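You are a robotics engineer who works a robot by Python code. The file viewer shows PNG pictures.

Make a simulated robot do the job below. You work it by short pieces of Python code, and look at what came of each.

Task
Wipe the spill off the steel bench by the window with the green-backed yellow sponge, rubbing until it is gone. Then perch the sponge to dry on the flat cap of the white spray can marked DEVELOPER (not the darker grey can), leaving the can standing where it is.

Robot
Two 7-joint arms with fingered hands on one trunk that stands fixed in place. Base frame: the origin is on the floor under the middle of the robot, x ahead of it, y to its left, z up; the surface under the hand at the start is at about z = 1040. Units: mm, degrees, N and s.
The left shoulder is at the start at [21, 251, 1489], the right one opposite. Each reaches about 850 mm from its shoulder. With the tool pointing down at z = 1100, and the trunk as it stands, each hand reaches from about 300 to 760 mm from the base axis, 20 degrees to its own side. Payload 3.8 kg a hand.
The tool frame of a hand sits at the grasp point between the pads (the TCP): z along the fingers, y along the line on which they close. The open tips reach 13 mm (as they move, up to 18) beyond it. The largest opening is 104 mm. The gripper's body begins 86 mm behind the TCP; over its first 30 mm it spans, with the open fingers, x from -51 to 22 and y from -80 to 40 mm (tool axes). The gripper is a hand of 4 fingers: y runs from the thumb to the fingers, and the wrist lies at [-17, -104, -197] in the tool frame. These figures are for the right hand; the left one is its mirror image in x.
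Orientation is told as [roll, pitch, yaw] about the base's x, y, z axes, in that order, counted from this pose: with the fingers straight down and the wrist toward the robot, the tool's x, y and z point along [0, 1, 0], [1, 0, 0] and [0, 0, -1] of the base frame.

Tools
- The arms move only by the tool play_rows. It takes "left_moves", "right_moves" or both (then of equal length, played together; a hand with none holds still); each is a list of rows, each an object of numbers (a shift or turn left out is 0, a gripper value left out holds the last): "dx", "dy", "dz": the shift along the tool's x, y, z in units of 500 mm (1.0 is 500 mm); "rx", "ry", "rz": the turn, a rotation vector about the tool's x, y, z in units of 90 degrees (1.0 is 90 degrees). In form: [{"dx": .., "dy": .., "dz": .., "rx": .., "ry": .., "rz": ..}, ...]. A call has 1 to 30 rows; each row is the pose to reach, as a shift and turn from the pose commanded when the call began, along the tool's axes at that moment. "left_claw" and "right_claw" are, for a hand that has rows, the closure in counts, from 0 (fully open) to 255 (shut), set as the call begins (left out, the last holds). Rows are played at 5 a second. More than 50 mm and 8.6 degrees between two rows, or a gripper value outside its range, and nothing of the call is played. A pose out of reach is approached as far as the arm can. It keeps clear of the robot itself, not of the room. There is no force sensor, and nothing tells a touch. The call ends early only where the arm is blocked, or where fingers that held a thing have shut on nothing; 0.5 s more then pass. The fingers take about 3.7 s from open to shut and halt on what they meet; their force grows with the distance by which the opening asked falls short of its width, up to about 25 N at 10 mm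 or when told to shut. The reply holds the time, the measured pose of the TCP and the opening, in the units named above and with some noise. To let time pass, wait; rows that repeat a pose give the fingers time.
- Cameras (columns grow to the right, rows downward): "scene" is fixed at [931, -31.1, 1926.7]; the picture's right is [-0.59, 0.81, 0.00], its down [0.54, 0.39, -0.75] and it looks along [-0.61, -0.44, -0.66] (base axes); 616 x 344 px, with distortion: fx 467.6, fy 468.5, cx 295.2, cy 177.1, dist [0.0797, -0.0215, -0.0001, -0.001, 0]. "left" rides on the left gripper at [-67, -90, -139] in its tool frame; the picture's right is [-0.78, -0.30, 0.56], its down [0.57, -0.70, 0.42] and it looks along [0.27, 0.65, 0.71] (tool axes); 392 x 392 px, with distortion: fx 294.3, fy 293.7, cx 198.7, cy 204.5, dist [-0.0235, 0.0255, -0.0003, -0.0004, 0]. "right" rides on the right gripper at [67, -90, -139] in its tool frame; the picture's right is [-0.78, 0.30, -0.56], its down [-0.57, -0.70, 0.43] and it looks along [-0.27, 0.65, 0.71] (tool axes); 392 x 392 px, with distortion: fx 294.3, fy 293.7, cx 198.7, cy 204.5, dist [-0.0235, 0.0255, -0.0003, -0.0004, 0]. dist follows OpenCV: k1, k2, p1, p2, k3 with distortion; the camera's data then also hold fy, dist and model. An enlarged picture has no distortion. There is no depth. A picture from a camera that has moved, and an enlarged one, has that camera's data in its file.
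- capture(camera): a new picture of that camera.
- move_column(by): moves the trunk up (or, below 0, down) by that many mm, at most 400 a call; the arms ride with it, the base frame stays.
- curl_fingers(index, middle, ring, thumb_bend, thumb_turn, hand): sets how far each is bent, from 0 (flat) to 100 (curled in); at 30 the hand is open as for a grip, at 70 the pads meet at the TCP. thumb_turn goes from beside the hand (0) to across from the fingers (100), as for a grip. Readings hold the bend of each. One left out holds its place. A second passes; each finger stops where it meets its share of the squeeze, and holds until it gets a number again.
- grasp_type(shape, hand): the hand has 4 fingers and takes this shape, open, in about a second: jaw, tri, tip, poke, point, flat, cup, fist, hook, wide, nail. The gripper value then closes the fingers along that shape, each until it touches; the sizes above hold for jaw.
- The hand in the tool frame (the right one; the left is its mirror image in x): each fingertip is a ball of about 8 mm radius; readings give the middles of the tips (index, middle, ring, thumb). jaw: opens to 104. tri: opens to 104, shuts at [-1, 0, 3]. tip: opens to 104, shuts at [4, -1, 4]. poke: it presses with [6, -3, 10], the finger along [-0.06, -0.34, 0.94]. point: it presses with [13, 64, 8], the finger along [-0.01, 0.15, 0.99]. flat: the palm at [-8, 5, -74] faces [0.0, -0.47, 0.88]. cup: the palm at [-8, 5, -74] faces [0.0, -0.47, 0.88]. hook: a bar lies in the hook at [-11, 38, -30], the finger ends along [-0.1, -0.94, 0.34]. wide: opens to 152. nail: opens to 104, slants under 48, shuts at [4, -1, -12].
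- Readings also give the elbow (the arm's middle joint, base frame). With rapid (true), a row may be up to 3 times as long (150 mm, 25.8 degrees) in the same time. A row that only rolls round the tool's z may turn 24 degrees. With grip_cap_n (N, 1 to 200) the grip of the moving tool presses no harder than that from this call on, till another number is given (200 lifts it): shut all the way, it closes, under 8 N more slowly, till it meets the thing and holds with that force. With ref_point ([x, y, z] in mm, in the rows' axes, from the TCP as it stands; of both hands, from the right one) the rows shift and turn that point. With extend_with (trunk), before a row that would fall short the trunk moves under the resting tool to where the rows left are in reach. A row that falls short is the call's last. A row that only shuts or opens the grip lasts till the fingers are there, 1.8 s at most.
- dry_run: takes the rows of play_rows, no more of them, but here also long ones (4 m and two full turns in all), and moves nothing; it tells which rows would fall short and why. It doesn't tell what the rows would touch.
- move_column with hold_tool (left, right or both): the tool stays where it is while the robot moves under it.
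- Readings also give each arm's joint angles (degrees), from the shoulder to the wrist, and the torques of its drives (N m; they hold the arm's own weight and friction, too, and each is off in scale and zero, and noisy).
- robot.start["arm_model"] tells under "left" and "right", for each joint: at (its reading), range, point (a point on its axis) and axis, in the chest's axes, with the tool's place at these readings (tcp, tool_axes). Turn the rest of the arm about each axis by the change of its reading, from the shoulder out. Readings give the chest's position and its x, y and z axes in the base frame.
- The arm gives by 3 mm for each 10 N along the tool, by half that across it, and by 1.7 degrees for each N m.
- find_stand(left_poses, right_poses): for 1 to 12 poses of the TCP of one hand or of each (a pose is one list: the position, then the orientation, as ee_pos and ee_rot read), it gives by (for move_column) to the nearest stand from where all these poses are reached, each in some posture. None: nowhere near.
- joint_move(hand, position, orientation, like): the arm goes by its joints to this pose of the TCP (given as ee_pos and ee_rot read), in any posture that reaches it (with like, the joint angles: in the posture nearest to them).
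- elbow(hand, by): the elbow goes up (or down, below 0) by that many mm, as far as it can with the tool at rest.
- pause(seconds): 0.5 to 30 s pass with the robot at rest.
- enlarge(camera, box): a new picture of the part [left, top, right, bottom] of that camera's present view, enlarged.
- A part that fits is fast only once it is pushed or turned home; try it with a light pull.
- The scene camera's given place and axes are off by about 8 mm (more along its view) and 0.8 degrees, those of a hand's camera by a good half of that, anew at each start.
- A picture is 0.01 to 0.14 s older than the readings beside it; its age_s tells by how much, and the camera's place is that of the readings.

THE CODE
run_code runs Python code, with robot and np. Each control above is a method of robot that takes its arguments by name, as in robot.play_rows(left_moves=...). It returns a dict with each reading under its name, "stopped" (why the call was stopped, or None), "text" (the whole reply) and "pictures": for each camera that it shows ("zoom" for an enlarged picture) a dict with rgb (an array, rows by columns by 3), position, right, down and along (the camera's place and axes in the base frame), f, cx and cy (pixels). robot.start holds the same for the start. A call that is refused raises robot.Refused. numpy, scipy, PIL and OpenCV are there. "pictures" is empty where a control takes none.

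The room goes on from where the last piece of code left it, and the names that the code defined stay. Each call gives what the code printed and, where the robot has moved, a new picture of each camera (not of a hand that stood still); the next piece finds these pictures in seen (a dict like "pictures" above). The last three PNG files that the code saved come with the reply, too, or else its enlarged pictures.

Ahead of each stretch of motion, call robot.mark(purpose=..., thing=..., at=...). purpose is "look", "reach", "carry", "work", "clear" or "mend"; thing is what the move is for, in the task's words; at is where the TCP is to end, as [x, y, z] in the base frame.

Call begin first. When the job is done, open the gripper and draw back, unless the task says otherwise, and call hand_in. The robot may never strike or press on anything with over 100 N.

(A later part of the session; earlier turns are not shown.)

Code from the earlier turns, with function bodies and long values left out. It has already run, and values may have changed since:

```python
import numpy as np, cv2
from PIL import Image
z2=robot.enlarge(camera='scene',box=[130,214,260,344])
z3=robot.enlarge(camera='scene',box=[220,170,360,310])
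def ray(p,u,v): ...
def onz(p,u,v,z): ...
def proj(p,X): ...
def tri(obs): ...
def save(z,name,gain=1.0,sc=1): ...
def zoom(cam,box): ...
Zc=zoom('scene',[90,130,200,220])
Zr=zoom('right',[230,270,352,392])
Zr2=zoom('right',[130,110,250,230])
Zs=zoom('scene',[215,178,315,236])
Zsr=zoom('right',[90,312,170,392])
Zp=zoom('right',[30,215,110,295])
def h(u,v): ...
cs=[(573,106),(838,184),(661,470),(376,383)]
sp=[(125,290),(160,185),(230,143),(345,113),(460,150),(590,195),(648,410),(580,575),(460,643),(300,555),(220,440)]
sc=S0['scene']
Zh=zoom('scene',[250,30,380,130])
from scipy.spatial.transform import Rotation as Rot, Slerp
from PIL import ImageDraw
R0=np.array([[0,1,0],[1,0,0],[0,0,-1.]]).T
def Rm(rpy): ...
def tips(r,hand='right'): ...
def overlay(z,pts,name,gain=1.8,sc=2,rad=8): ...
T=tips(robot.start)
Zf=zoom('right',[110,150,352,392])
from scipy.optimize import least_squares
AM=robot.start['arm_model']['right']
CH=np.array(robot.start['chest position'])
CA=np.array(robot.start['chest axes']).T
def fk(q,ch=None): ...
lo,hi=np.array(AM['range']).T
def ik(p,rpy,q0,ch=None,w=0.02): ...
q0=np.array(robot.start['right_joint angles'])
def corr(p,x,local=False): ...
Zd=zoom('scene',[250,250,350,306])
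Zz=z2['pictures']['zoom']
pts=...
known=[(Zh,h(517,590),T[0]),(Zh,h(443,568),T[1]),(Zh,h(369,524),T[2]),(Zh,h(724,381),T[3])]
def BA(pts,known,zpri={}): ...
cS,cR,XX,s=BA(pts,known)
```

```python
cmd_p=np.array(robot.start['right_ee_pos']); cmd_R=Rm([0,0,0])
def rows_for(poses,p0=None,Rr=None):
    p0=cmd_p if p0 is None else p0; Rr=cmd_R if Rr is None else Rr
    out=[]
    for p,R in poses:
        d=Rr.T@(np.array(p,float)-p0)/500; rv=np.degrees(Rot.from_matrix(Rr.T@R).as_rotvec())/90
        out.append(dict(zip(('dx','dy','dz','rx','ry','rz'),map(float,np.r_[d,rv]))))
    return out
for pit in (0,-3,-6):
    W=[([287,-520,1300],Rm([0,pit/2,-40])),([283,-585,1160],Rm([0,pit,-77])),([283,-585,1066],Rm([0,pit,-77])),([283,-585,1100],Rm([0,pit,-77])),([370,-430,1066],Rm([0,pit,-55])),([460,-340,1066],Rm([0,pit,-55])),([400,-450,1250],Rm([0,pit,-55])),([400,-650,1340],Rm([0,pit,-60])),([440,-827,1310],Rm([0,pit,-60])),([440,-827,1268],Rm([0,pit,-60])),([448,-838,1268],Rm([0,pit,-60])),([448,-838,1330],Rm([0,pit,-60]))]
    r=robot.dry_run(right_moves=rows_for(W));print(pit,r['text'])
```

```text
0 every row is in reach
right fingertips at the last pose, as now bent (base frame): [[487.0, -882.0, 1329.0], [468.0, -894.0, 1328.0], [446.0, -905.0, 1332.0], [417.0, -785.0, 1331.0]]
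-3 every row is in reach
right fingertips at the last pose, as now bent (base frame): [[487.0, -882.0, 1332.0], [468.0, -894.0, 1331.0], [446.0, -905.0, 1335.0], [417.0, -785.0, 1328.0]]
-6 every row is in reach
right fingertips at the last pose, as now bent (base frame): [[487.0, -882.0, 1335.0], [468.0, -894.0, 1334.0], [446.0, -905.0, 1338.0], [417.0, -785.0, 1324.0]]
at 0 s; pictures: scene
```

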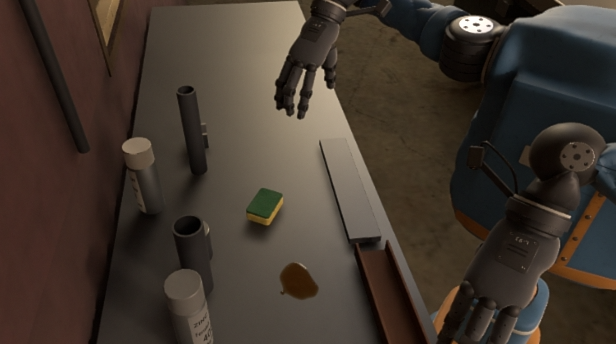

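```python
C=np.array([onz(corr(Zs,cS),*h(*c),1076.5) for c in cs]);print(C,C.mean(0))
for i in range(4):
    d=C[(i+1)%4]-C[i];print(np.linalg.norm(d),np.degrees(np.arctan2(d[1],d[0])))
from scipy.interpolate import PchipInterpolator
cmd_rpy=np.array([0,0,0.])
LOG=[]
def show(r):
    for k in ('stopped','clock','right_ee_pos','right_ee_rot','right_width','right_bend','right_fingertips','right_joint angles','right_joint torques','right_elbow','chest position'): print(k,r[k])
def play(P,**kw):
    global cmd_p,cmd_R,cmd_rpy
    P=np.array(P,float)
    r=robot.play_rows(right_moves=rows_for([(p[:3],Rm(p[3:])) for p in P]),**kw)
    LOG.append(r)
    if r['stopped']:
        print('STOPPED',r['text']); cmd_p=np.array(r['right_ee_pos']);cmd_rpy=np.array(r['right_ee_rot'])
    else:
        cmd_p=P[-1,:3].copy();cmd_rpy=P[-1,3:].copy()
    cmd_R=Rm(cmd_rpy)
    return r
def path(W,v=35,w=7.5,nmin=3):
    W=np.array([np.r_[cmd_p,cmd_rpy]]+[list(x) for x in W],float)
    cost=lambda D: np.maximum(np.linalg.norm(D[:,:3],axis=1)/v,np.linalg.norm(D[:,3:],axis=1)/w)
    s=np.r_[0,np.cumsum(cost(np.diff(W,axis=0)))]
    D=PchipInterpolator(s,W)(np.linspace(0,s[-1],400))
    s=np.r_[0,np.cumsum(cost(np.diff(D,axis=0)))]
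    n=max(nmin,int(np.ceil(s[-1]))+2)
    vel=np.array([min(1,(i+1)/3,(n-i)/3) for i in range(n)])
    t=np.cumsum(vel)/vel.sum()*s[-1]
    return np.array([np.interp(t,s,D[:,k]) for k in range(6)]).T
g=C.mean(0)+Rm([0,0,-77])[:,0]*6; g[2]=1135
robot.mark(purpose='reach',thing='green-backed yellow sponge',at=[float(g[0]),float(g[1]),1068.])
P=path([[*g,0,-2,-77]]);print(P)
r1=play(P);show(r1)
```

```text
[[ 245.4 -622.9 1076.5]
 [ 230.6 -561.2 1076.5]
 [ 319.6 -539.7 1076.5]
 [ 335.3 -602.8 1076.5]] [ 282.7 -581.6 1076.5]
63.41095227792019 103.45283932074082
91.60100939447236 13.611000213755025
65.07023799062888 -76.05454819699064
92.17080277243195 -167.41997182812946
[[ 286.9 -447.9 1428.7    0.    -0.1   -2.3]
 [ 287.  -456.2 1410.4    0.    -0.2   -7. ]
 [ 287.1 -468.6 1382.8    0.    -0.4  -14. ]
 [ 287.3 -481.  1355.3    0.    -0.5  -21. ]
 [ 287.5 -493.4 1327.8    0.    -0.7  -28. ]
 [ 287.6 -505.8 1300.2    0.    -0.9  -35. ]
 [ 287.8 -518.2 1272.7    0.    -1.1  -42. ]
 [ 287.9 -530.7 1245.1    0.    -1.3  -49. ]
 [ 288.1 -543.1 1217.6    0.    -1.5  -56. ]
 [ 288.3 -555.5 1190.1    0.    -1.6  -63. ]
 [ 288.4 -567.9 1162.5    0.    -1.8  -70. ]
 [ 288.5 -576.2 1144.2    0.    -1.9  -74.7]
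 [ 288.6 -580.3 1135.     0.    -2.   -77. ]]
stopped None
clock 3.7
right_ee_pos [285.7, -578.3, 1137.9]
right_ee_rot [-0.1, -1.9, -76.9]
right_width 103.7
right_bend [30.0, 30.0, 30.0, 30.0, 98.0]
right_fingertips [[12.2, 58.5, 3.4], [-11.4, 59.9, 4.0], [-35.2, 60.7, -0.7], [-0.3, -60.0, 1.3]]
right_joint angles [65.9, 97.2, -100.0, 122.8, -145.8, 76.8, -58.4]
right_joint torques [4.4, 6.03, 5.91, 1.25, -0.66, 0.39, 0.03]
right_elbow [7.3, -572.2, 1488.6]
chest position [4.7, -2.6, 1488.5]
at 4 s; pictures: scene, right
```

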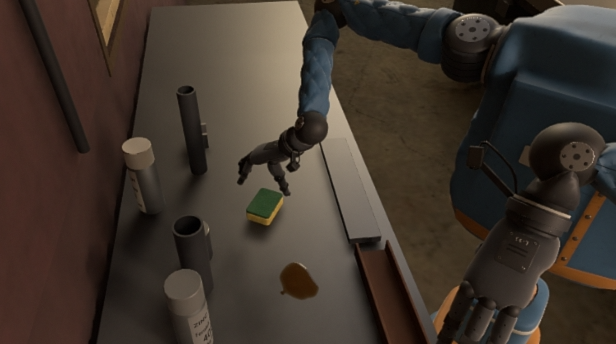

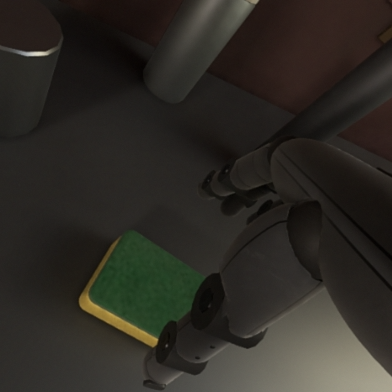

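```python
S1=dict(seen)
print(fk(np.array(r1['right_joint angles']))[0], S1['right']['position'])
Zs1=zoom('right',[65,210,225,370]); save(Zs1,'a.png',1.8,3)
Zh1=zoom('scene',[190,140,350,230]); overlay(corr(Zh1,cS),tips(r1),'b.png')
Zc1=zoom('right',[130,0,270,140]); save(Zc1,'c.png',2.5,2)
```

```text
[ 284.6 -576.6 1140.3] [ 330.8 -470.5 1274.2]
at 4 s; pictures: a.png, b.png, c.png
```

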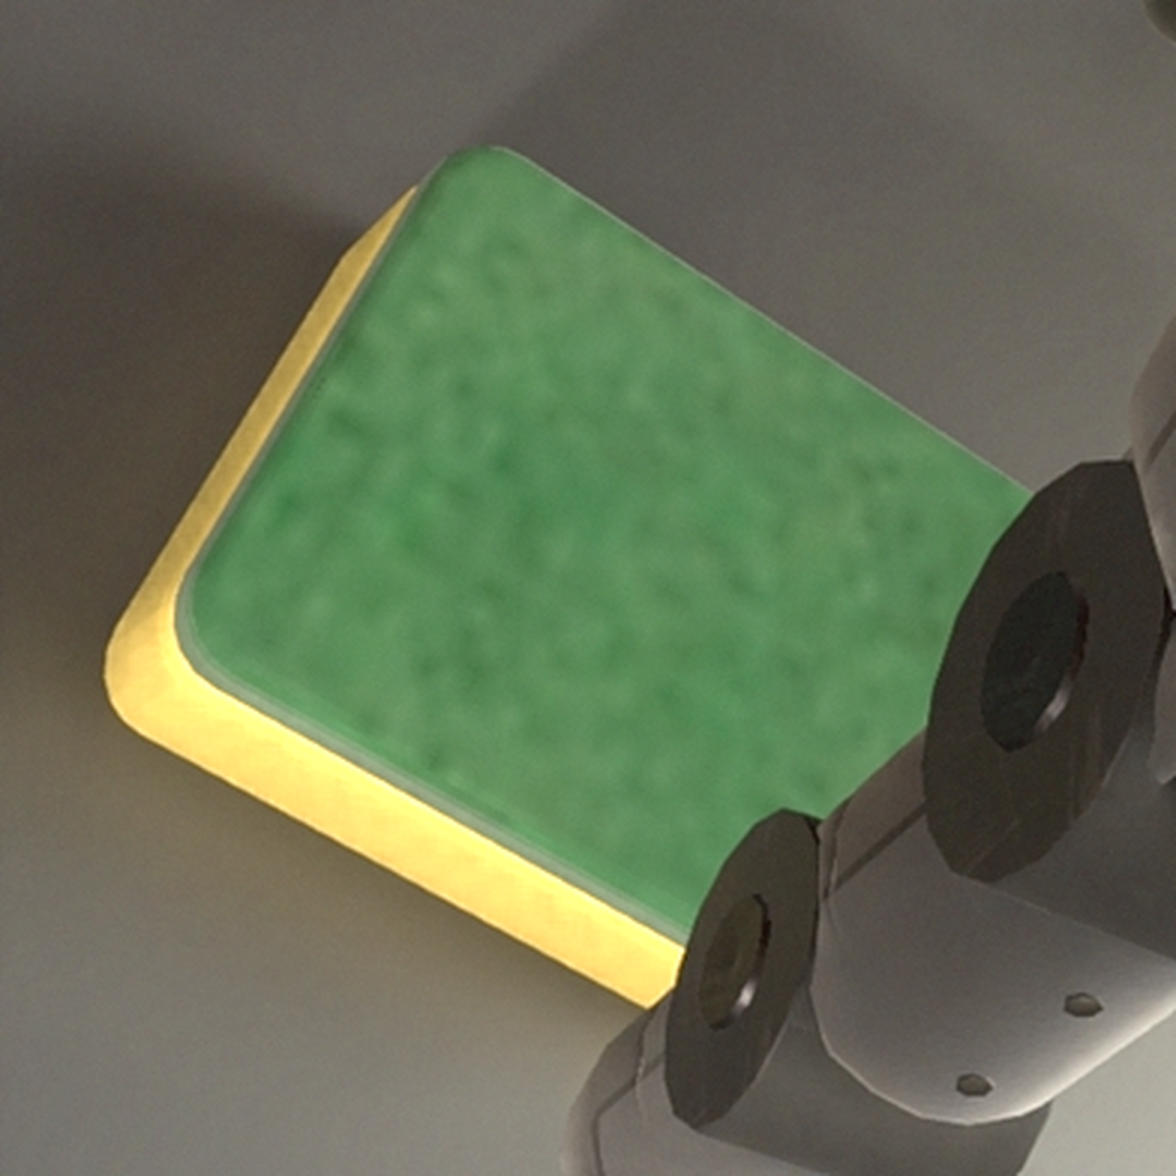

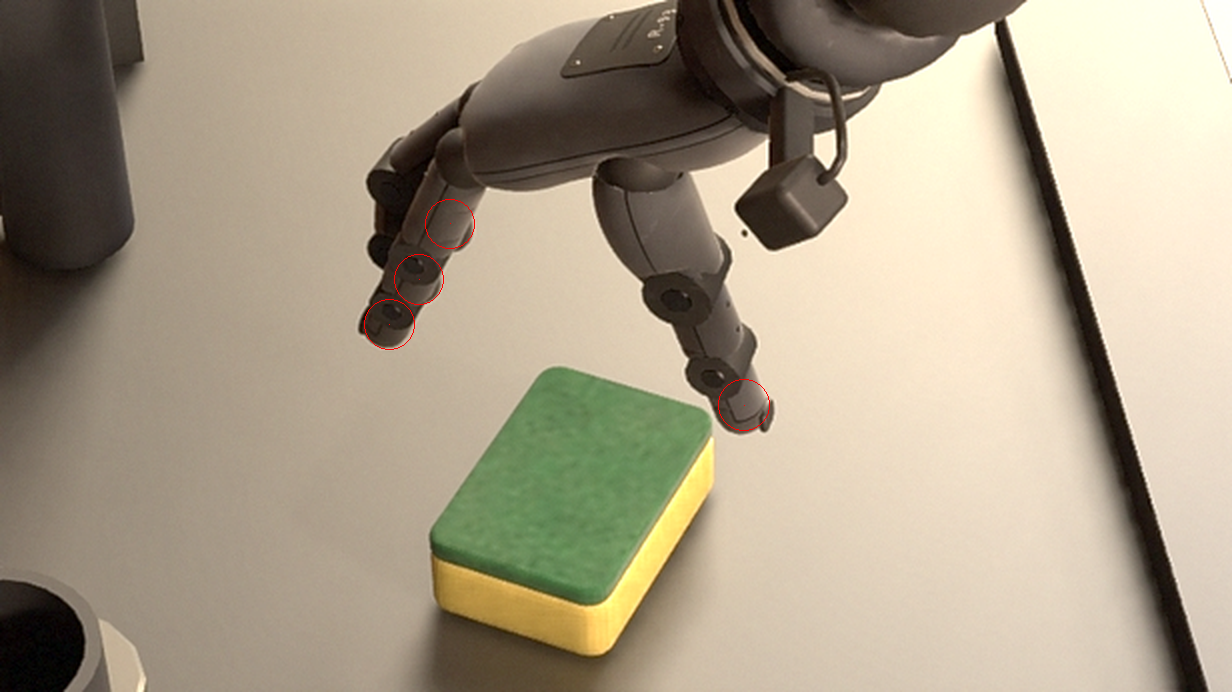

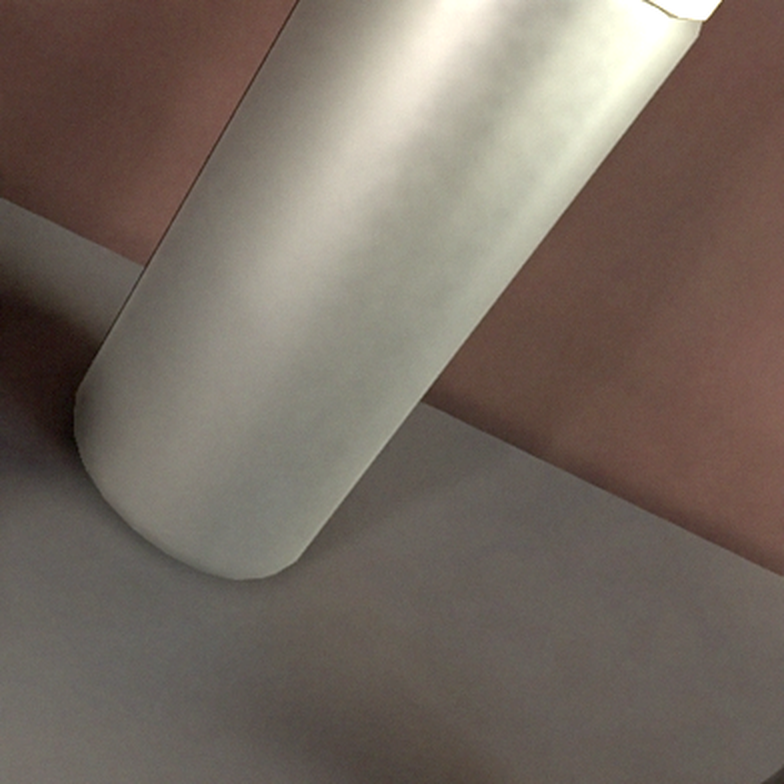

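```python
def h3(u,v): return ((u+0.5)/3-0.5,(v+0.5)/3-0.5)
E=[]
def add(k,p,hh,ax,sg,lv,*uv):
    for x in uv: E.append((k,p,hh(*x),ax,sg,lv))
add('s',Zs,h,'v',-1,2,(555,130),(395,362));add('s',Zs,h,'u',-1,2,(610,119),(800,176))
add('s',Zs,h,'u',1,0,(412,495),(630,563));add('s',Zs,h,'v',1,0,(672,548),(826,302))
add('s',Zs,h,'u',1,1,(410,418),(620,484));add('s',Zs,h,'v',1,1,(670,472),(824,230))
add('r',Zs1,h3,'v',-1,2,(530,158),(1028,490));add('r',Zs1,h3,'u',1,1,(415,190),(190,565));add('r',Zs1,h3,'v',1,1,(215,686),(685,948))
add('r',Zs1,h3,'u',1,0,(342,260),(115,630));add('r',Zs1,h3,'v',1,0,(140,735),(645,1005))
add('r',Zsr,h,'u',1,2,(425,271),(636,322));add('r',Zsr,h,'v',1,1,(358,305),(242,784));add('r',Zsr,h,'v',1,0,(303,325),(190,784))
T1=tips(r1)
known+= [(Zh1,h(388,323),T1[0]),(Zh1,h(743,408),T1[3])]
knownR=[(Zf,h3(469,195),T[0]),(Zf,h3(585,279),T[1]),(Zf,h3(234,1068),T[3])]
pts.pop('spc'); pts['drop'][0]=('s',Zd,h(396,528))
def BA2():
    names=list(pts)
    X0=np.array([tri([(p,*uv) for _,p,uv in pts[n]])[0] for n in names])
    def f(x):
        c={'s':x[:6],'r':x[6:12]};b=x[12:20];X=x[20:].reshape(-1,3)
        r=[x[:3]/np.array([5,5,9]),x[3:6]/.5,x[6:9]/3,x[9:12]/.3]
        for n,Xi in zip(names,X):
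            for k,p,uv in pts[n]:
                r.append((proj(corr(p,c[k]),Xi)-uv)/p['f']*np.linalg.norm(Xi-p['position'])/1.0)
            if n=='drop': r.append([(Xi[2]-b[5]-1)/1.])
        for k,KK in (('s',known),('r',knownR)):
            for p,uv,Xi in KK:
                r.append((proj(corr(p,c[k]),Xi)-uv)/p['f']*np.linalg.norm(Xi-p['position'])/1.2)
        a=np.radians(b[2]);U=np.array([np.cos(a),np.sin(a),0]);V=np.array([-np.sin(a),np.cos(a),0])
        for k,p,uv,ax,sg,lv in E:
            o,d=ray(corr(p,c[k]),*uv)
            P0=np.array([b[0],b[1],b[5+lv]])+(U*b[3]/2 if ax=='u' else V*b[4]/2)*sg
            n=np.cross(d,V if ax=='u' else U);r.append([(P0-o)@n/np.linalg.norm(n)/1.0])
        return np.concatenate(r)
    s=least_squares(f,np.r_[np.zeros(12),283,-582,13,92,64,1043,1068,1076,X0.ravel()])
    return s.x[:6],s.x[6:12],s.x[12:20],dict(zip(names,s.x[20:].reshape(-1,3))),s
cS,cR,B,XX,s=BA2();print(cS,cR,B,XX,s.cost)
print(np.sqrt(np.diag(np.linalg.inv(s.jac.T@s.jac))))
```

```text
[ 4.3  2.9  8.1 -0.4  0.4 -0.4] [ 0.7 -1.2 -3.1 -0.3 -0.2  0.1] [ 281.9 -581.5   13.    89.3   61.1 1042.6 1066.3 1076.5] {'cap': array([ 439.7, -826.9, 1239.9]), 'zinc': array([ 646.5, -460.9, 1240.8]), 'drop': array([ 454.3, -395.9, 1043.4])} 6.380673236666406
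[2.7 3.  4.1 0.2 0.2 0.2 0.9 0.9 1.4 0.2 0.2 0.2 2.9 2.7 0.4 7.1 4.2 2.1
 2.1 7.2 1.5 2.3 2.  1.8 1.7 2.  1.4 1.2 2.2]
at 4 s; pictures: none, as the robot has not moved
```

```python
cmd_p=np.array(r1['right_ee_pos'])
g=np.array([B[0],B[1],1067.])+Rm([0,0,-77])[:,0]*5
robot.mark(purpose='reach',thing='green-backed yellow sponge',at=g.tolist())
P=path([[*g,0,-2,-77]],v=20);print(P)
r2=play(P,right_claw=45);show(r2)
if not r2['stopped']:
    r3=play([[*g,0,-2,-77]],right_claw=255,grip_cap_n=16);show(r3);print(tips(r3))
```

```text
[[ 285.8 -578.5 1132.     0.    -2.   -77. ]
 [ 286.  -578.8 1120.2    0.    -2.   -77. ]
 [ 286.3 -579.4 1102.5    0.    -2.   -77. ]
 [ 286.5 -579.9 1084.7    0.    -2.   -77. ]
 [ 286.7 -580.2 1072.9    0.    -2.   -77. ]
 [ 286.8 -580.4 1067.     0.    -2.   -77. ]]
stopped None
clock 5.3
right_ee_pos [287.6, -579.7, 1064.7]
right_ee_rot [-0.1, -1.9, -76.8]
right_width 88.1
right_bend [37.0, 37.0, 37.0, 36.0, 98.0]
right_fingertips [[11.1, 49.8, 4.0], [-10.7, 51.7, 3.9], [-34.2, 50.9, -0.5], [-0.3, -52.7, 3.1]]
right_joint angles [59.1, 88.7, -105.0, 113.7, -152.2, 70.2, -48.8]
right_joint torques [4.87, 7.16, 4.96, 1.25, -0.64, 0.53, 0.04]
right_elbow [48.7, -570.6, 1463.2]
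chest position [4.9, -2.7, 1488.5]
stopped None
clock 9.8
right_ee_pos [287.3, -579.3, 1067.4]
right_ee_rot [-0.1, -1.9, -76.8]
right_width 9.4
right_bend [71.0, 71.0, 71.0, 60.0, 100.0]
right_fingertips [[7.6, 2.1, 4.0], [-11.6, 2.9, 3.9], [-29.7, 3.3, 1.8], [1.2, -33.7, 3.2]]
right_joint angles [59.2, 89.0, -104.8, 113.8, -151.9, 70.1, -49.2]
right_joint torques [4.36, 6.84, 4.14, 1.35, -0.2, 0.11, -0.05]
right_elbow [45.2, -573.2, 1466.1]
chest position [4.6, -2.1, 1488.5]
[[ 295.2 -579.7 1063.5]
 [ 276.7 -584.9 1063.6]
 [ 259.1 -589.4 1065.8]
 [ 280.8 -546.3 1063.1]]
at 10 s; pictures: scene, right
```

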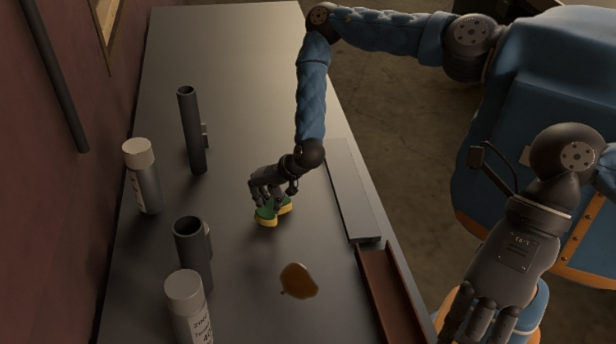

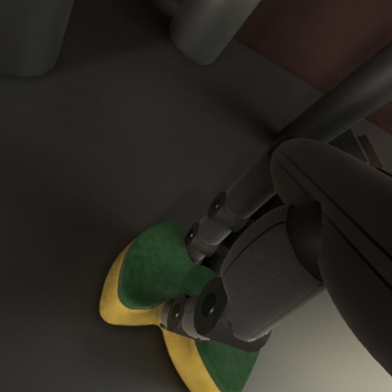

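```python
print(r3['text'])
Za=zoom('scene',[220,175,330,237]); save(Za,'a.png',1.8,2)
Zb=zoom('right',[85,200,277,392]); save(Zb,'b.png',2,2)
```

```text
clock: 9.8
left_ee_pos: [532.4, -37.9, 1395.1]
left_ee_rot: [0.1, 0.1, 0.2]
left_width: 103.4
left_shape: jaw
left_bend: [30.0, 30.0, 30.0, 30.0, 98.0]
left_fingertips: [[-12.0, 58.9, 2.6], [11.3, 59.2, 3.6], [35.3, 60.1, -0.1], [0.3, -59.8, 1.9]]
left_joint angles: [99.9, 7.4, -83.8, 85.1, 62.9, -90.0, 76.4]
left_joint torques: [14.49, 1.08, 4.06, -0.25, -0.85, 0.39, 0.06]
left_elbow: [341.2, 263.5, 1547.9]
right_ee_pos: [287.3, -579.3, 1067.4]
right_ee_rot: [-0.1, -1.9, -76.8]
right_width: 9.4
right_shape: jaw
right_bend: [71.0, 71.0, 71.0, 60.0, 100.0]
right_fingertips: [[7.6, 2.1, 4.0], [-11.6, 2.9, 3.9], [-29.7, 3.3, 1.8], [1.2, -33.7, 3.2]]
right_joint angles: [59.2, 89.0, -104.8, 113.8, -151.9, 70.1, -49.2]
right_joint torques: [4.36, 6.84, 4.14, 1.35, -0.2, 0.11, -0.05]
right_elbow: [45.2, -573.2, 1466.1]
right joints allow a turn about the tool's z of: [360.0, -20.0]
trunk travel left (down, up): [-638.0, 118.0]
chest position: [4.6, -2.1, 1488.5]
chest axes: [[1.0, 0.0, -0.0051], [0.0, 1.0, 0.0014], [0.0051, -0.0014, 1.0]]
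at 10 s; pictures: a.png, b.png
```

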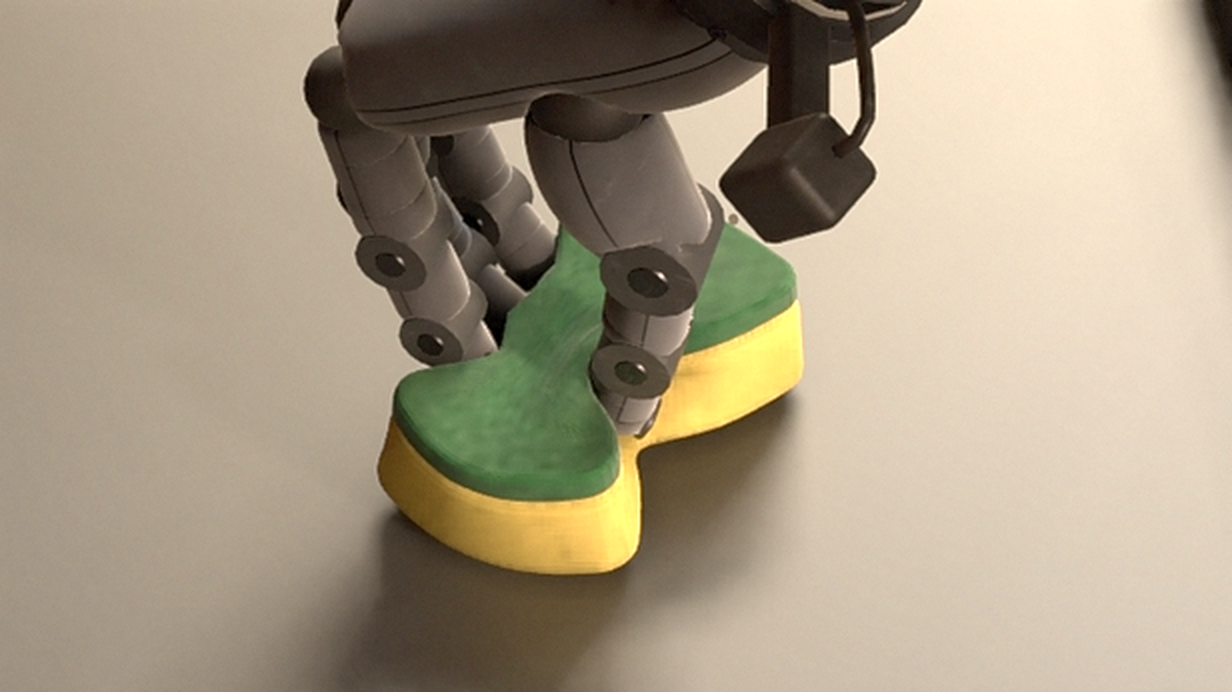

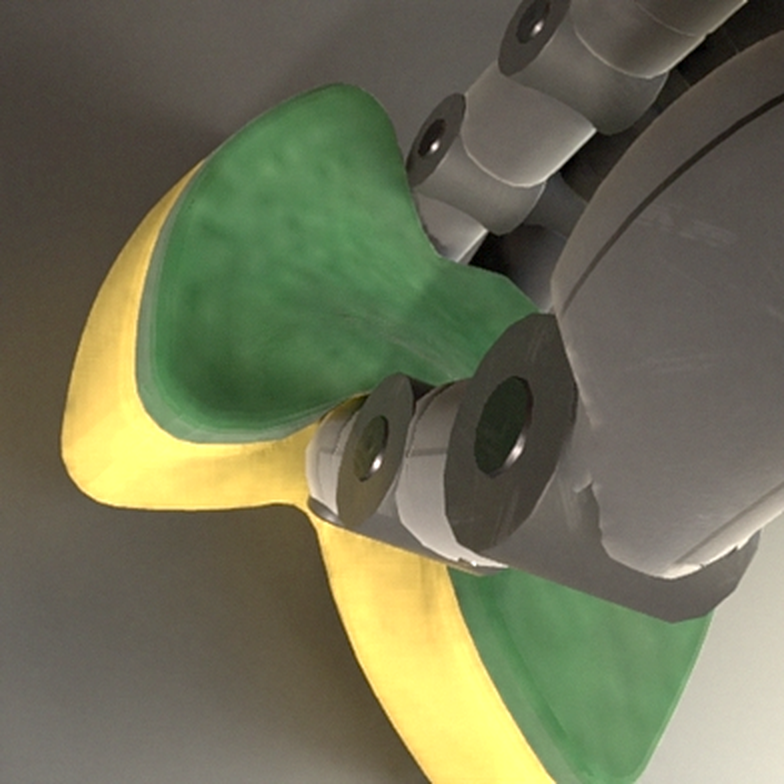

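```python
robot.mark(purpose='reach',thing='green-backed yellow sponge',at=g.tolist())
r4=play([[*g,0,-2,-77]],right_claw=175);show(r4);print(tips(r4))
Za=zoom('scene',[220,175,330,237]); save(Za,'a.png',1.8,2)
Zb=zoom('right',[85,200,277,392]); save(Zb,'b.png',2,2)
SP=np.array([onz(corr(Zp,cR),*h(*c),1043) for c in sp]);print(SP,SP.mean(0))
scc=corr(sc,cS)
for n,(u,v),z in [('tube1 base',(198,168),1042),('tube2 base',(201,288),1042),('bar',(350,243),1042),('chan',(355,243),1080),('chan',(383,343),1080),('chanb',(355,254),1042),('chanb',(378,343),1042)]:
    print(n,onz(scc,u,v,z))
```

```text
stopped None
clock 11.2
right_ee_pos [286.6, -580.1, 1065.7]
right_ee_rot [-0.3, -2.0, -76.9]
right_width 39.5
right_bend [53.0, 53.0, 54.0, 56.0, 100.0]
right_fingertips [[9.8, 30.5, 3.7], [-11.3, 29.6, 4.1], [-32.1, 28.6, 1.3], [-0.1, -23.6, 3.2]]
right_joint angles [59.1, 88.8, -104.9, 113.7, -152.1, 70.1, -49.0]
right_joint torques [4.81, 7.12, 5.07, 1.45, -0.53, 0.42, -0.01]
right_elbow [45.3, -570.7, 1464.2]
chest position [4.8, -2.5, 1488.5]
[[ 303.1 -607.7 1063. ]
 [ 282.3 -611.6 1062.7]
 [ 261.8 -615.3 1065.6]
 [ 281.2 -557.3 1061.7]]
[[ 393.8 -339.8 1043. ]
 [ 413.1 -333.2 1043. ]
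 [ 426.5 -337.9 1043. ]
 [ 443.  -350.5 1043. ]
 [ 448.7 -371.3 1043. ]
 [ 454.8 -395.9 1043. ]
 [ 423.8 -427.5 1043. ]
 [ 390.5 -433.1 1043. ]
 [ 369.5 -421.6 1043. ]
 [ 369.2 -390.3 1043. ]
 [ 379.5 -367.9 1043. ]] [ 410.2 -379.  1043. ]
tube1 base [ 263.6 -840.3 1042. ]
tube2 base [ 548.7 -547.9 1042. ]
bar [ 243.9 -348.7 1042. ]
chan [ 266.5 -325.5 1080. ]
chan [ 447.9 -157.7 1080. ]
chanb [ 265.7 -321.8 1042. ]
chanb [ 432.3 -171.5 1042. ]
at 12 s; pictures: scene, right, a.png, b.png
```

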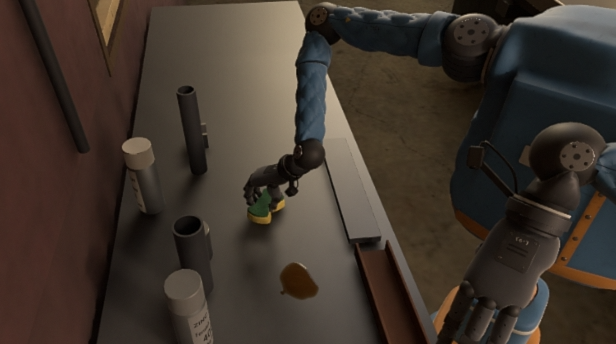

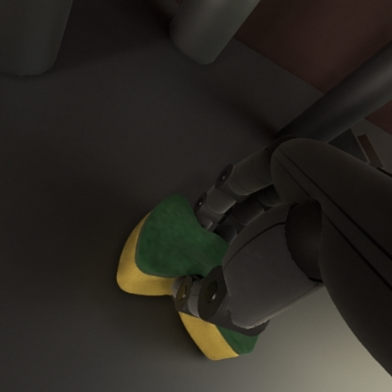

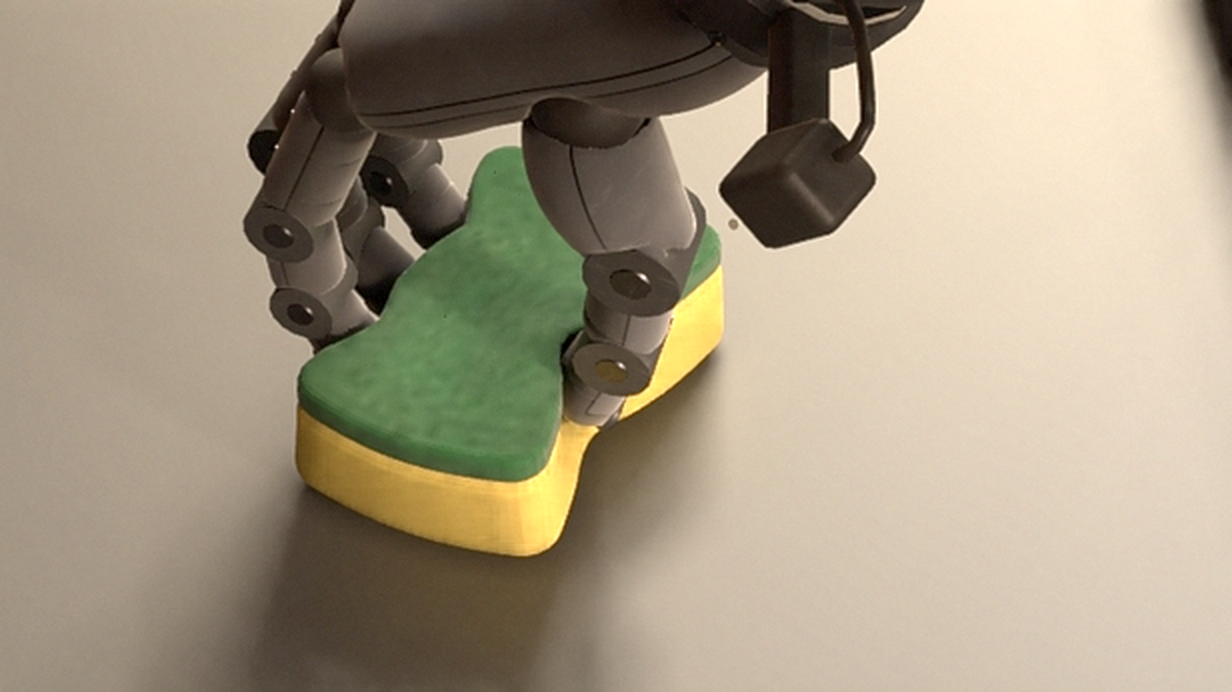

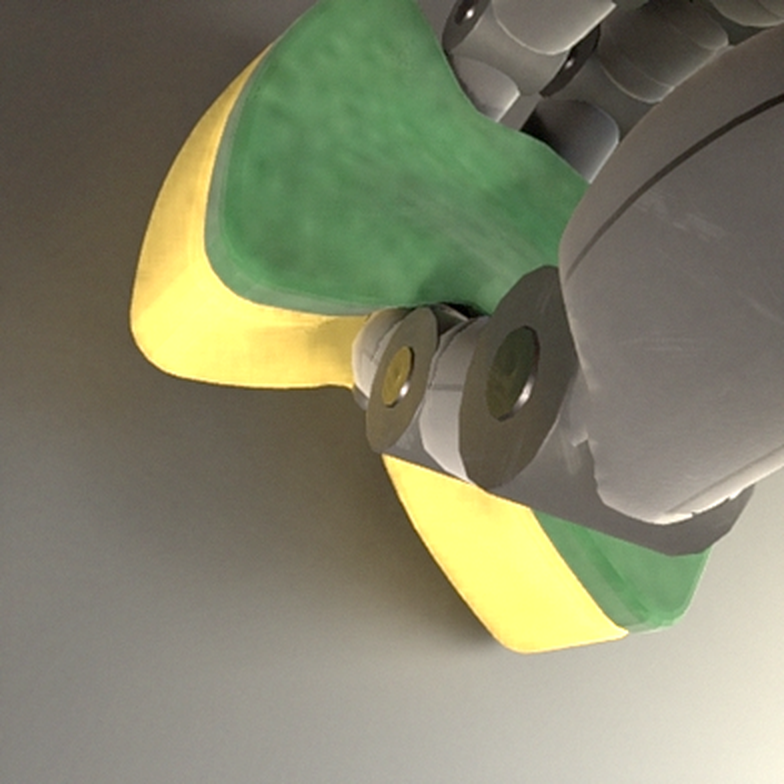

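```python
tv=np.array([1,1,0])/2**.5; nv=np.array([1,-1,0])/2**.5
YW=-60; RW=[0,-2,YW]; off=Rm(RW)@np.array([-5,2,0.]); off[2]=0
def wp(t,n,z): 
    p=tv*t+nv*n-off; p[2]=z; return [*p,*RW]
def strokes(L,z,k=6):
    out=[]
    for (t0,n0),(t1,n1) in zip(L[:-1],L[1:]):
        for i in range(1,k+1):
            a=(1-np.cos(np.pi*i/k))/2; b=min(1,i/2)
            out.append(wp(t0+(t1-t0)*a,n0+(n1-n0)*b,z))
    return np.array(out)
st=wp(-70,580,1062)
P1=path([[292,-570,1092,0,-2,-75],wp(-78,582,1090),st],v=25)
P2=strokes([(-70,580),(65,582),(-40,562),(65,538),(-45,560)],1062,k=7)
for PP in (P1,np.r_[P1[-1:],P2]):
    print(robot.dry_run(right_moves=rows_for([(p[:3],Rm(p[3:])) for p in PP]))['text'])
robot.mark(purpose='carry',thing='green-backed yellow sponge',at=[float(x) for x in st[:3]])
print(P1)
r5=play(P1);show(r5)
Za=zoom('scene',[220,205,360,305]); save(Za,'a.png',1.8,2)
```

```text
every row is in reach
right fingertips at the last pose, as now bent (base frame): [[386.0, -474.0, 1058.0], [370.0, -485.0, 1058.0], [351.0, -495.0, 1061.0], [358.0, -441.0, 1058.0]]
every row is in reach
right fingertips at the last pose, as now bent (base frame): [[390.0, -442.0, 1058.0], [373.0, -453.0, 1058.0], [355.0, -464.0, 1061.0], [361.0, -409.0, 1059.0]]
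[[ 287.7 -578.4 1074.4    0.    -2.   -76.6]
 [ 290.2 -573.5 1088.8    0.    -2.   -75.6]
 [ 301.  -554.5 1092.     0.    -2.   -72.4]
 [ 313.2 -534.8 1091.8    0.    -2.   -69.3]
 [ 325.7 -515.3 1091.6    0.    -2.   -66.3]
 [ 338.3 -495.8 1091.3    0.    -2.   -63.6]
 [ 350.9 -476.4 1090.8    0.    -2.   -61.1]
 [ 361.6 -459.3 1084.7    0.    -2.   -60. ]
 [ 363.4 -456.4 1069.6    0.    -2.   -60. ]
 [ 364.  -455.4 1062.     0.    -2.   -60. ]]
stopped None
clock 14.0
right_ee_pos [367.8, -455.6, 1062.9]
right_ee_rot [0.1, -2.1, -60.1]
right_width 35.4
right_bend [55.0, 55.0, 57.0, 59.0, 100.0]
right_fingertips [[8.9, 28.7, 4.0], [-10.3, 26.5, 4.6], [-31.9, 24.8, 0.7], [-0.1, -23.6, 3.2]]
right_joint angles [63.1, 72.5, -105.2, 116.8, -155.1, 79.2, -52.6]
right_joint torques [6.29, 4.1, 4.01, 1.65, -0.19, -0.03, 0.01]
right_elbow [129.3, -548.5, 1426.3]
chest position [5.9, -0.7, 1488.1]
at 14 s; pictures: scene, right, a.png
```

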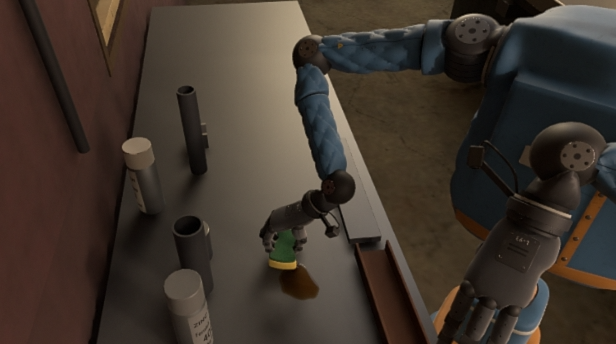

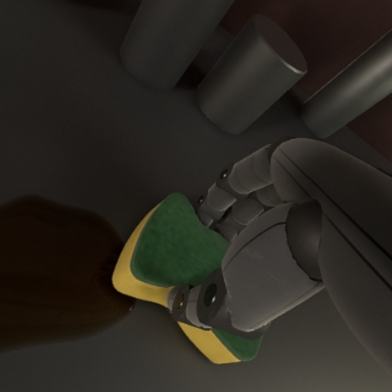

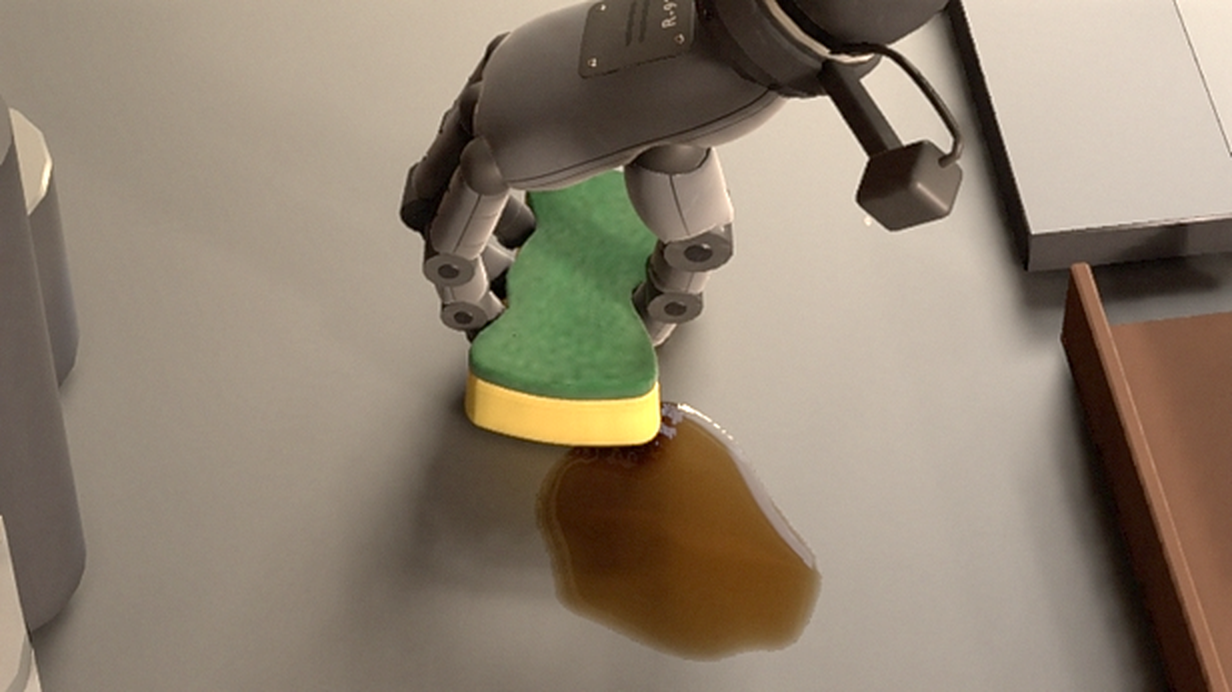

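```python
robot.mark(purpose='work',thing='spill on the steel bench',at=[float(x) for x in P2[-1,:3]])
r6=play(P2);show(r6)
Za=zoom('scene',[220,215,380,335]); save(Za,'a.png',1.8,2)
save(robot.capture(camera='right')['pictures']['right'],'b.png',2.2,2)
```

```text
stopped None
clock 20.1
right_ee_pos [371.1, -422.4, 1062.3]
right_ee_rot [0.2, -1.9, -60.1]
right_width 33.2
right_bend [55.0, 55.0, 56.0, 58.0, 100.0]
right_fingertips [[8.6, 27.0, 4.6], [-10.3, 26.5, 4.6], [-32.4, 26.0, 0.0], [1.4, -23.1, 2.8]]
right_joint angles [62.4, 68.3, -104.3, 118.3, -154.5, 84.0, -50.0]
right_joint torques [6.98, 5.44, 3.84, 1.64, -0.18, 0.57, -0.07]
right_elbow [146.8, -540.1, 1417.8]
chest position [5.4, -1.3, 1487.8]
at 20 s; pictures: scene, right, a.png, b.png
```

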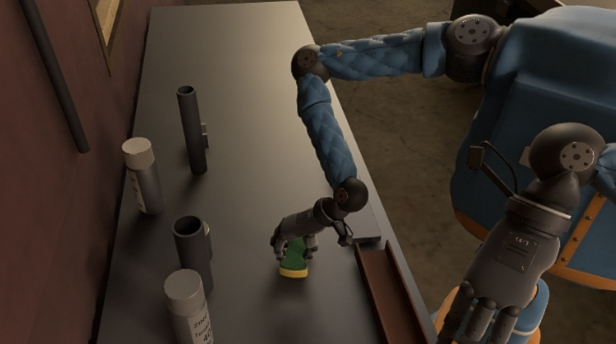

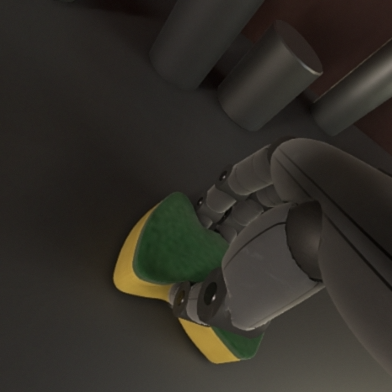

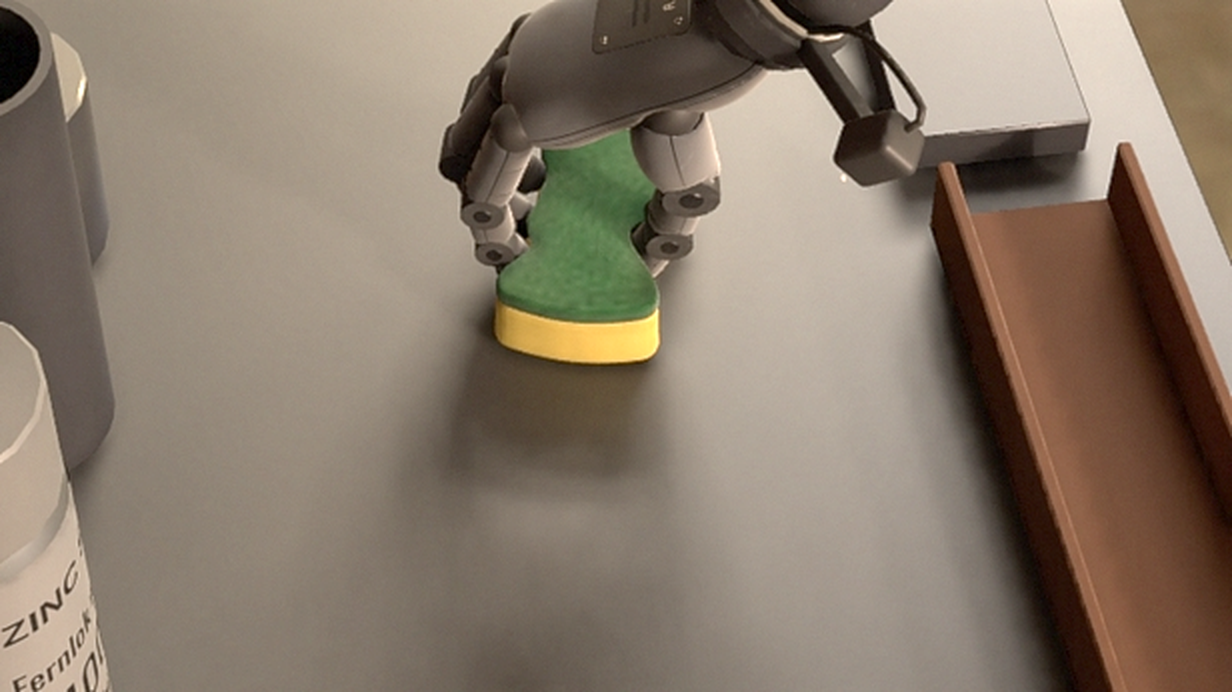

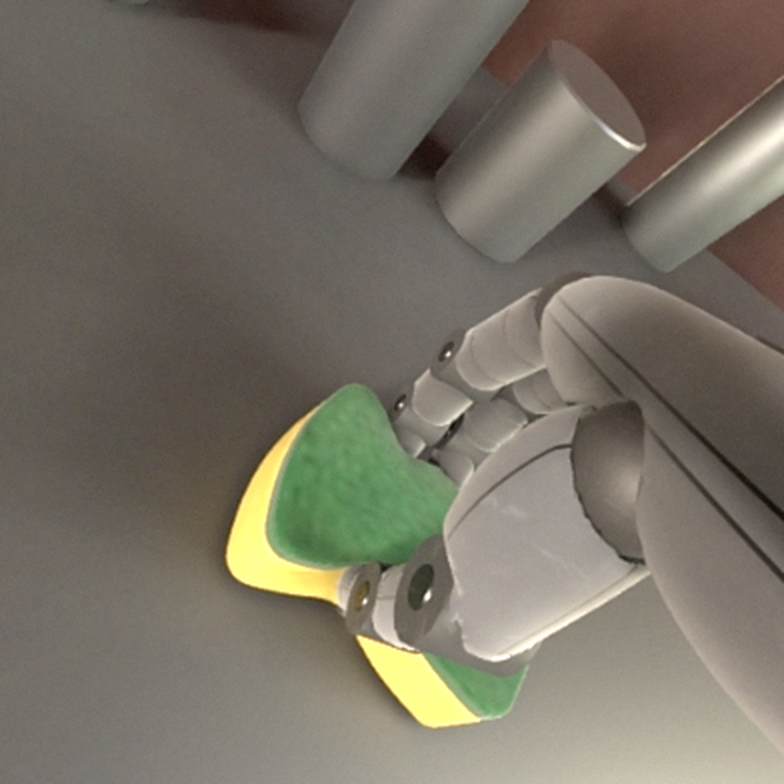

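```python
def avg(cam,box,n=6):
    zs=[zoom(cam,box) for _ in range(n)]
    z=dict(zs[0]);z['rgb']=np.mean([x['rgb'].astype(float) for x in zs],0);return z
def chroma(z,name):
    a=cv2.GaussianBlur(z['rgb'].astype(np.float32),(0,0),1.2)+1
    c=np.log(a[...,0]/a[...,2]);m=np.median(c)
    L=np.log(a.mean(2));hp=L-cv2.GaussianBlur(L,(0,0),12)
    im=np.vstack([np.clip(128+(c-m)*600,0,255),np.clip(128+hp*1500,0,255)]).astype(np.uint8)
    Image.fromarray(im).resize((int(im.shape[1]*1.5),int(im.shape[0]*1.5))).save(name)
Za=avg('scene',[220,225,380,335]);chroma(Za,'a.png')
Zb=avg('right',[0,140,252,392]);chroma(Zb,'b.png')
```

```text
at 20 s; pictures: a.png, b.png
```

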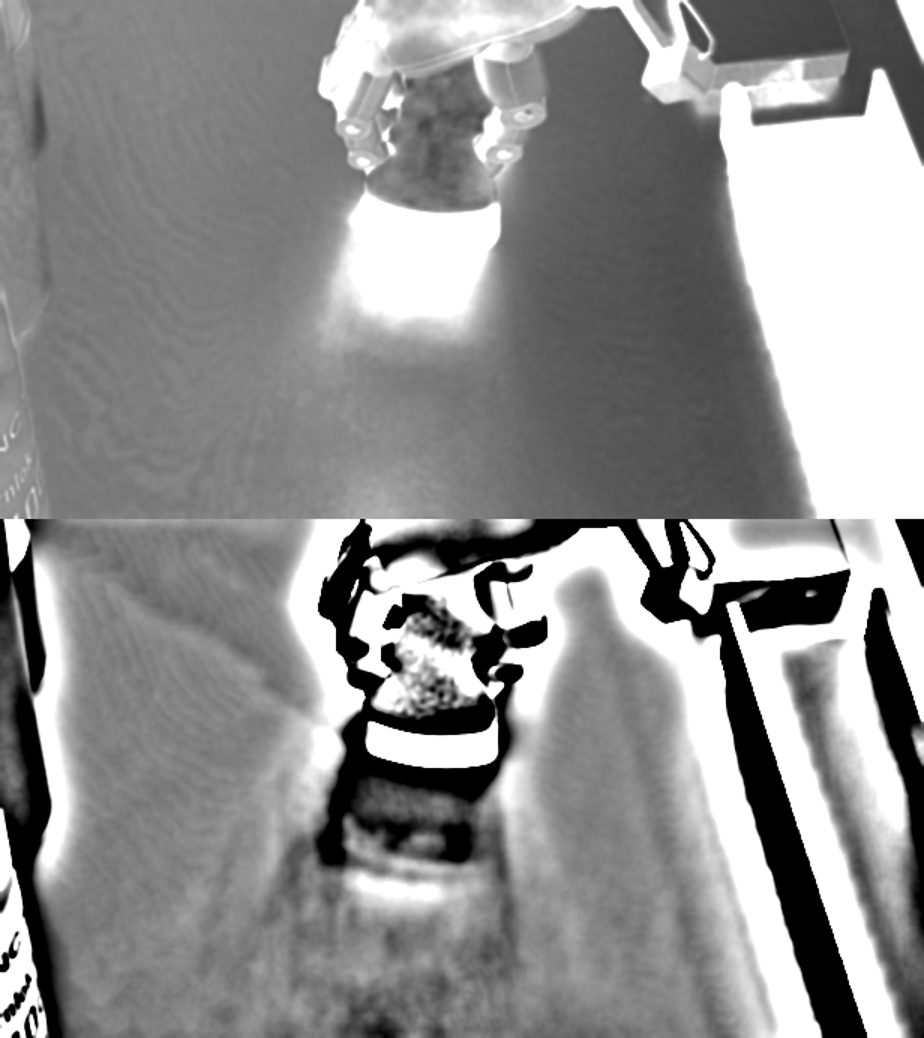

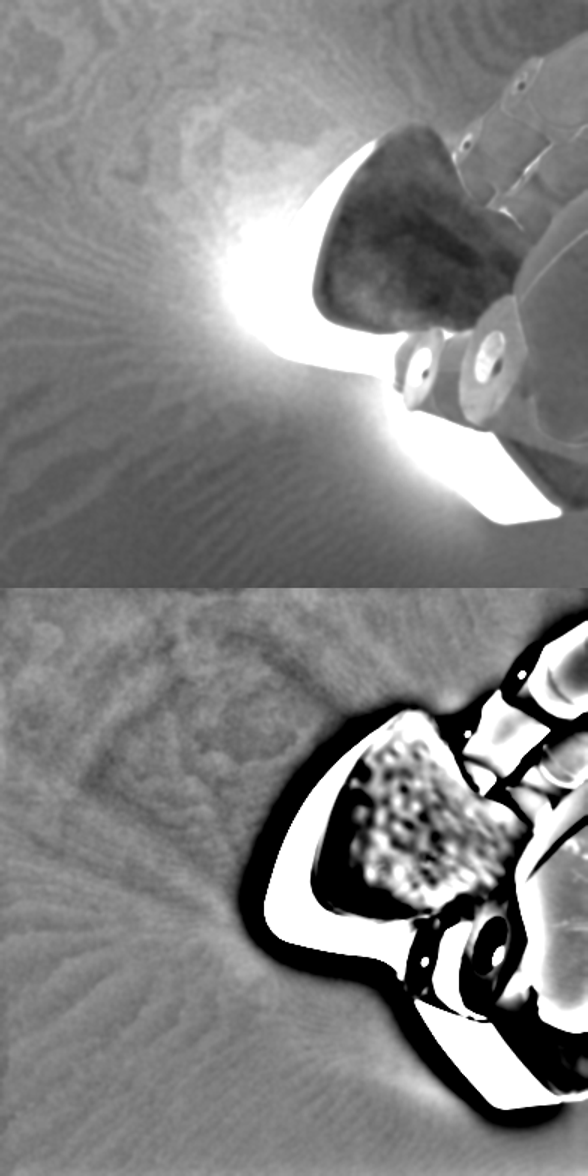

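```python
robot.mark(purpose='carry',thing='green-backed yellow sponge',at=[443.,-824.,1264.])
P=path([[371,-430,1095,*RW],[380,-530,1200,*RW]],v=30)
r7=play(P);show(r7)
Za=avg('scene',[220,225,380,335]);save(Za,'a.png',1.8,2);chroma(Za,'b.png')
pr=robot.capture(camera='right')['pictures']['right'];u,v=proj(corr(pr,cR),XX['cap']);print(u,v)
Zc2=zoom('right',[int(u-45),int(v-45),int(u+45),int(v+45)]);save(Zc2,'c.png',1.3,2)
```

```text
stopped None
clock 22.5
right_ee_pos [382.1, -532.4, 1199.3]
right_ee_rot [0.1, -1.9, -60.1]
right_width 35.2
right_bend [54.0, 55.0, 55.0, 59.0, 100.0]
right_fingertips [[9.7, 27.8, 3.5], [-10.5, 27.1, 3.8], [-31.2, 27.5, 0.5], [0.4, -24.3, 2.4]]
right_joint angles [74.8, 89.2, -92.6, 120.9, -139.2, 80.1, -77.9]
right_joint torques [6.75, 3.16, 6.85, 1.33, -0.89, 0.18, 0.06]
right_elbow [53.8, -574.7, 1478.3]
chest position [4.4, -2.5, 1487.8]
343.0906365157226 104.97344886596983
at 23 s; pictures: scene, right, a.png, b.png, c.png
```

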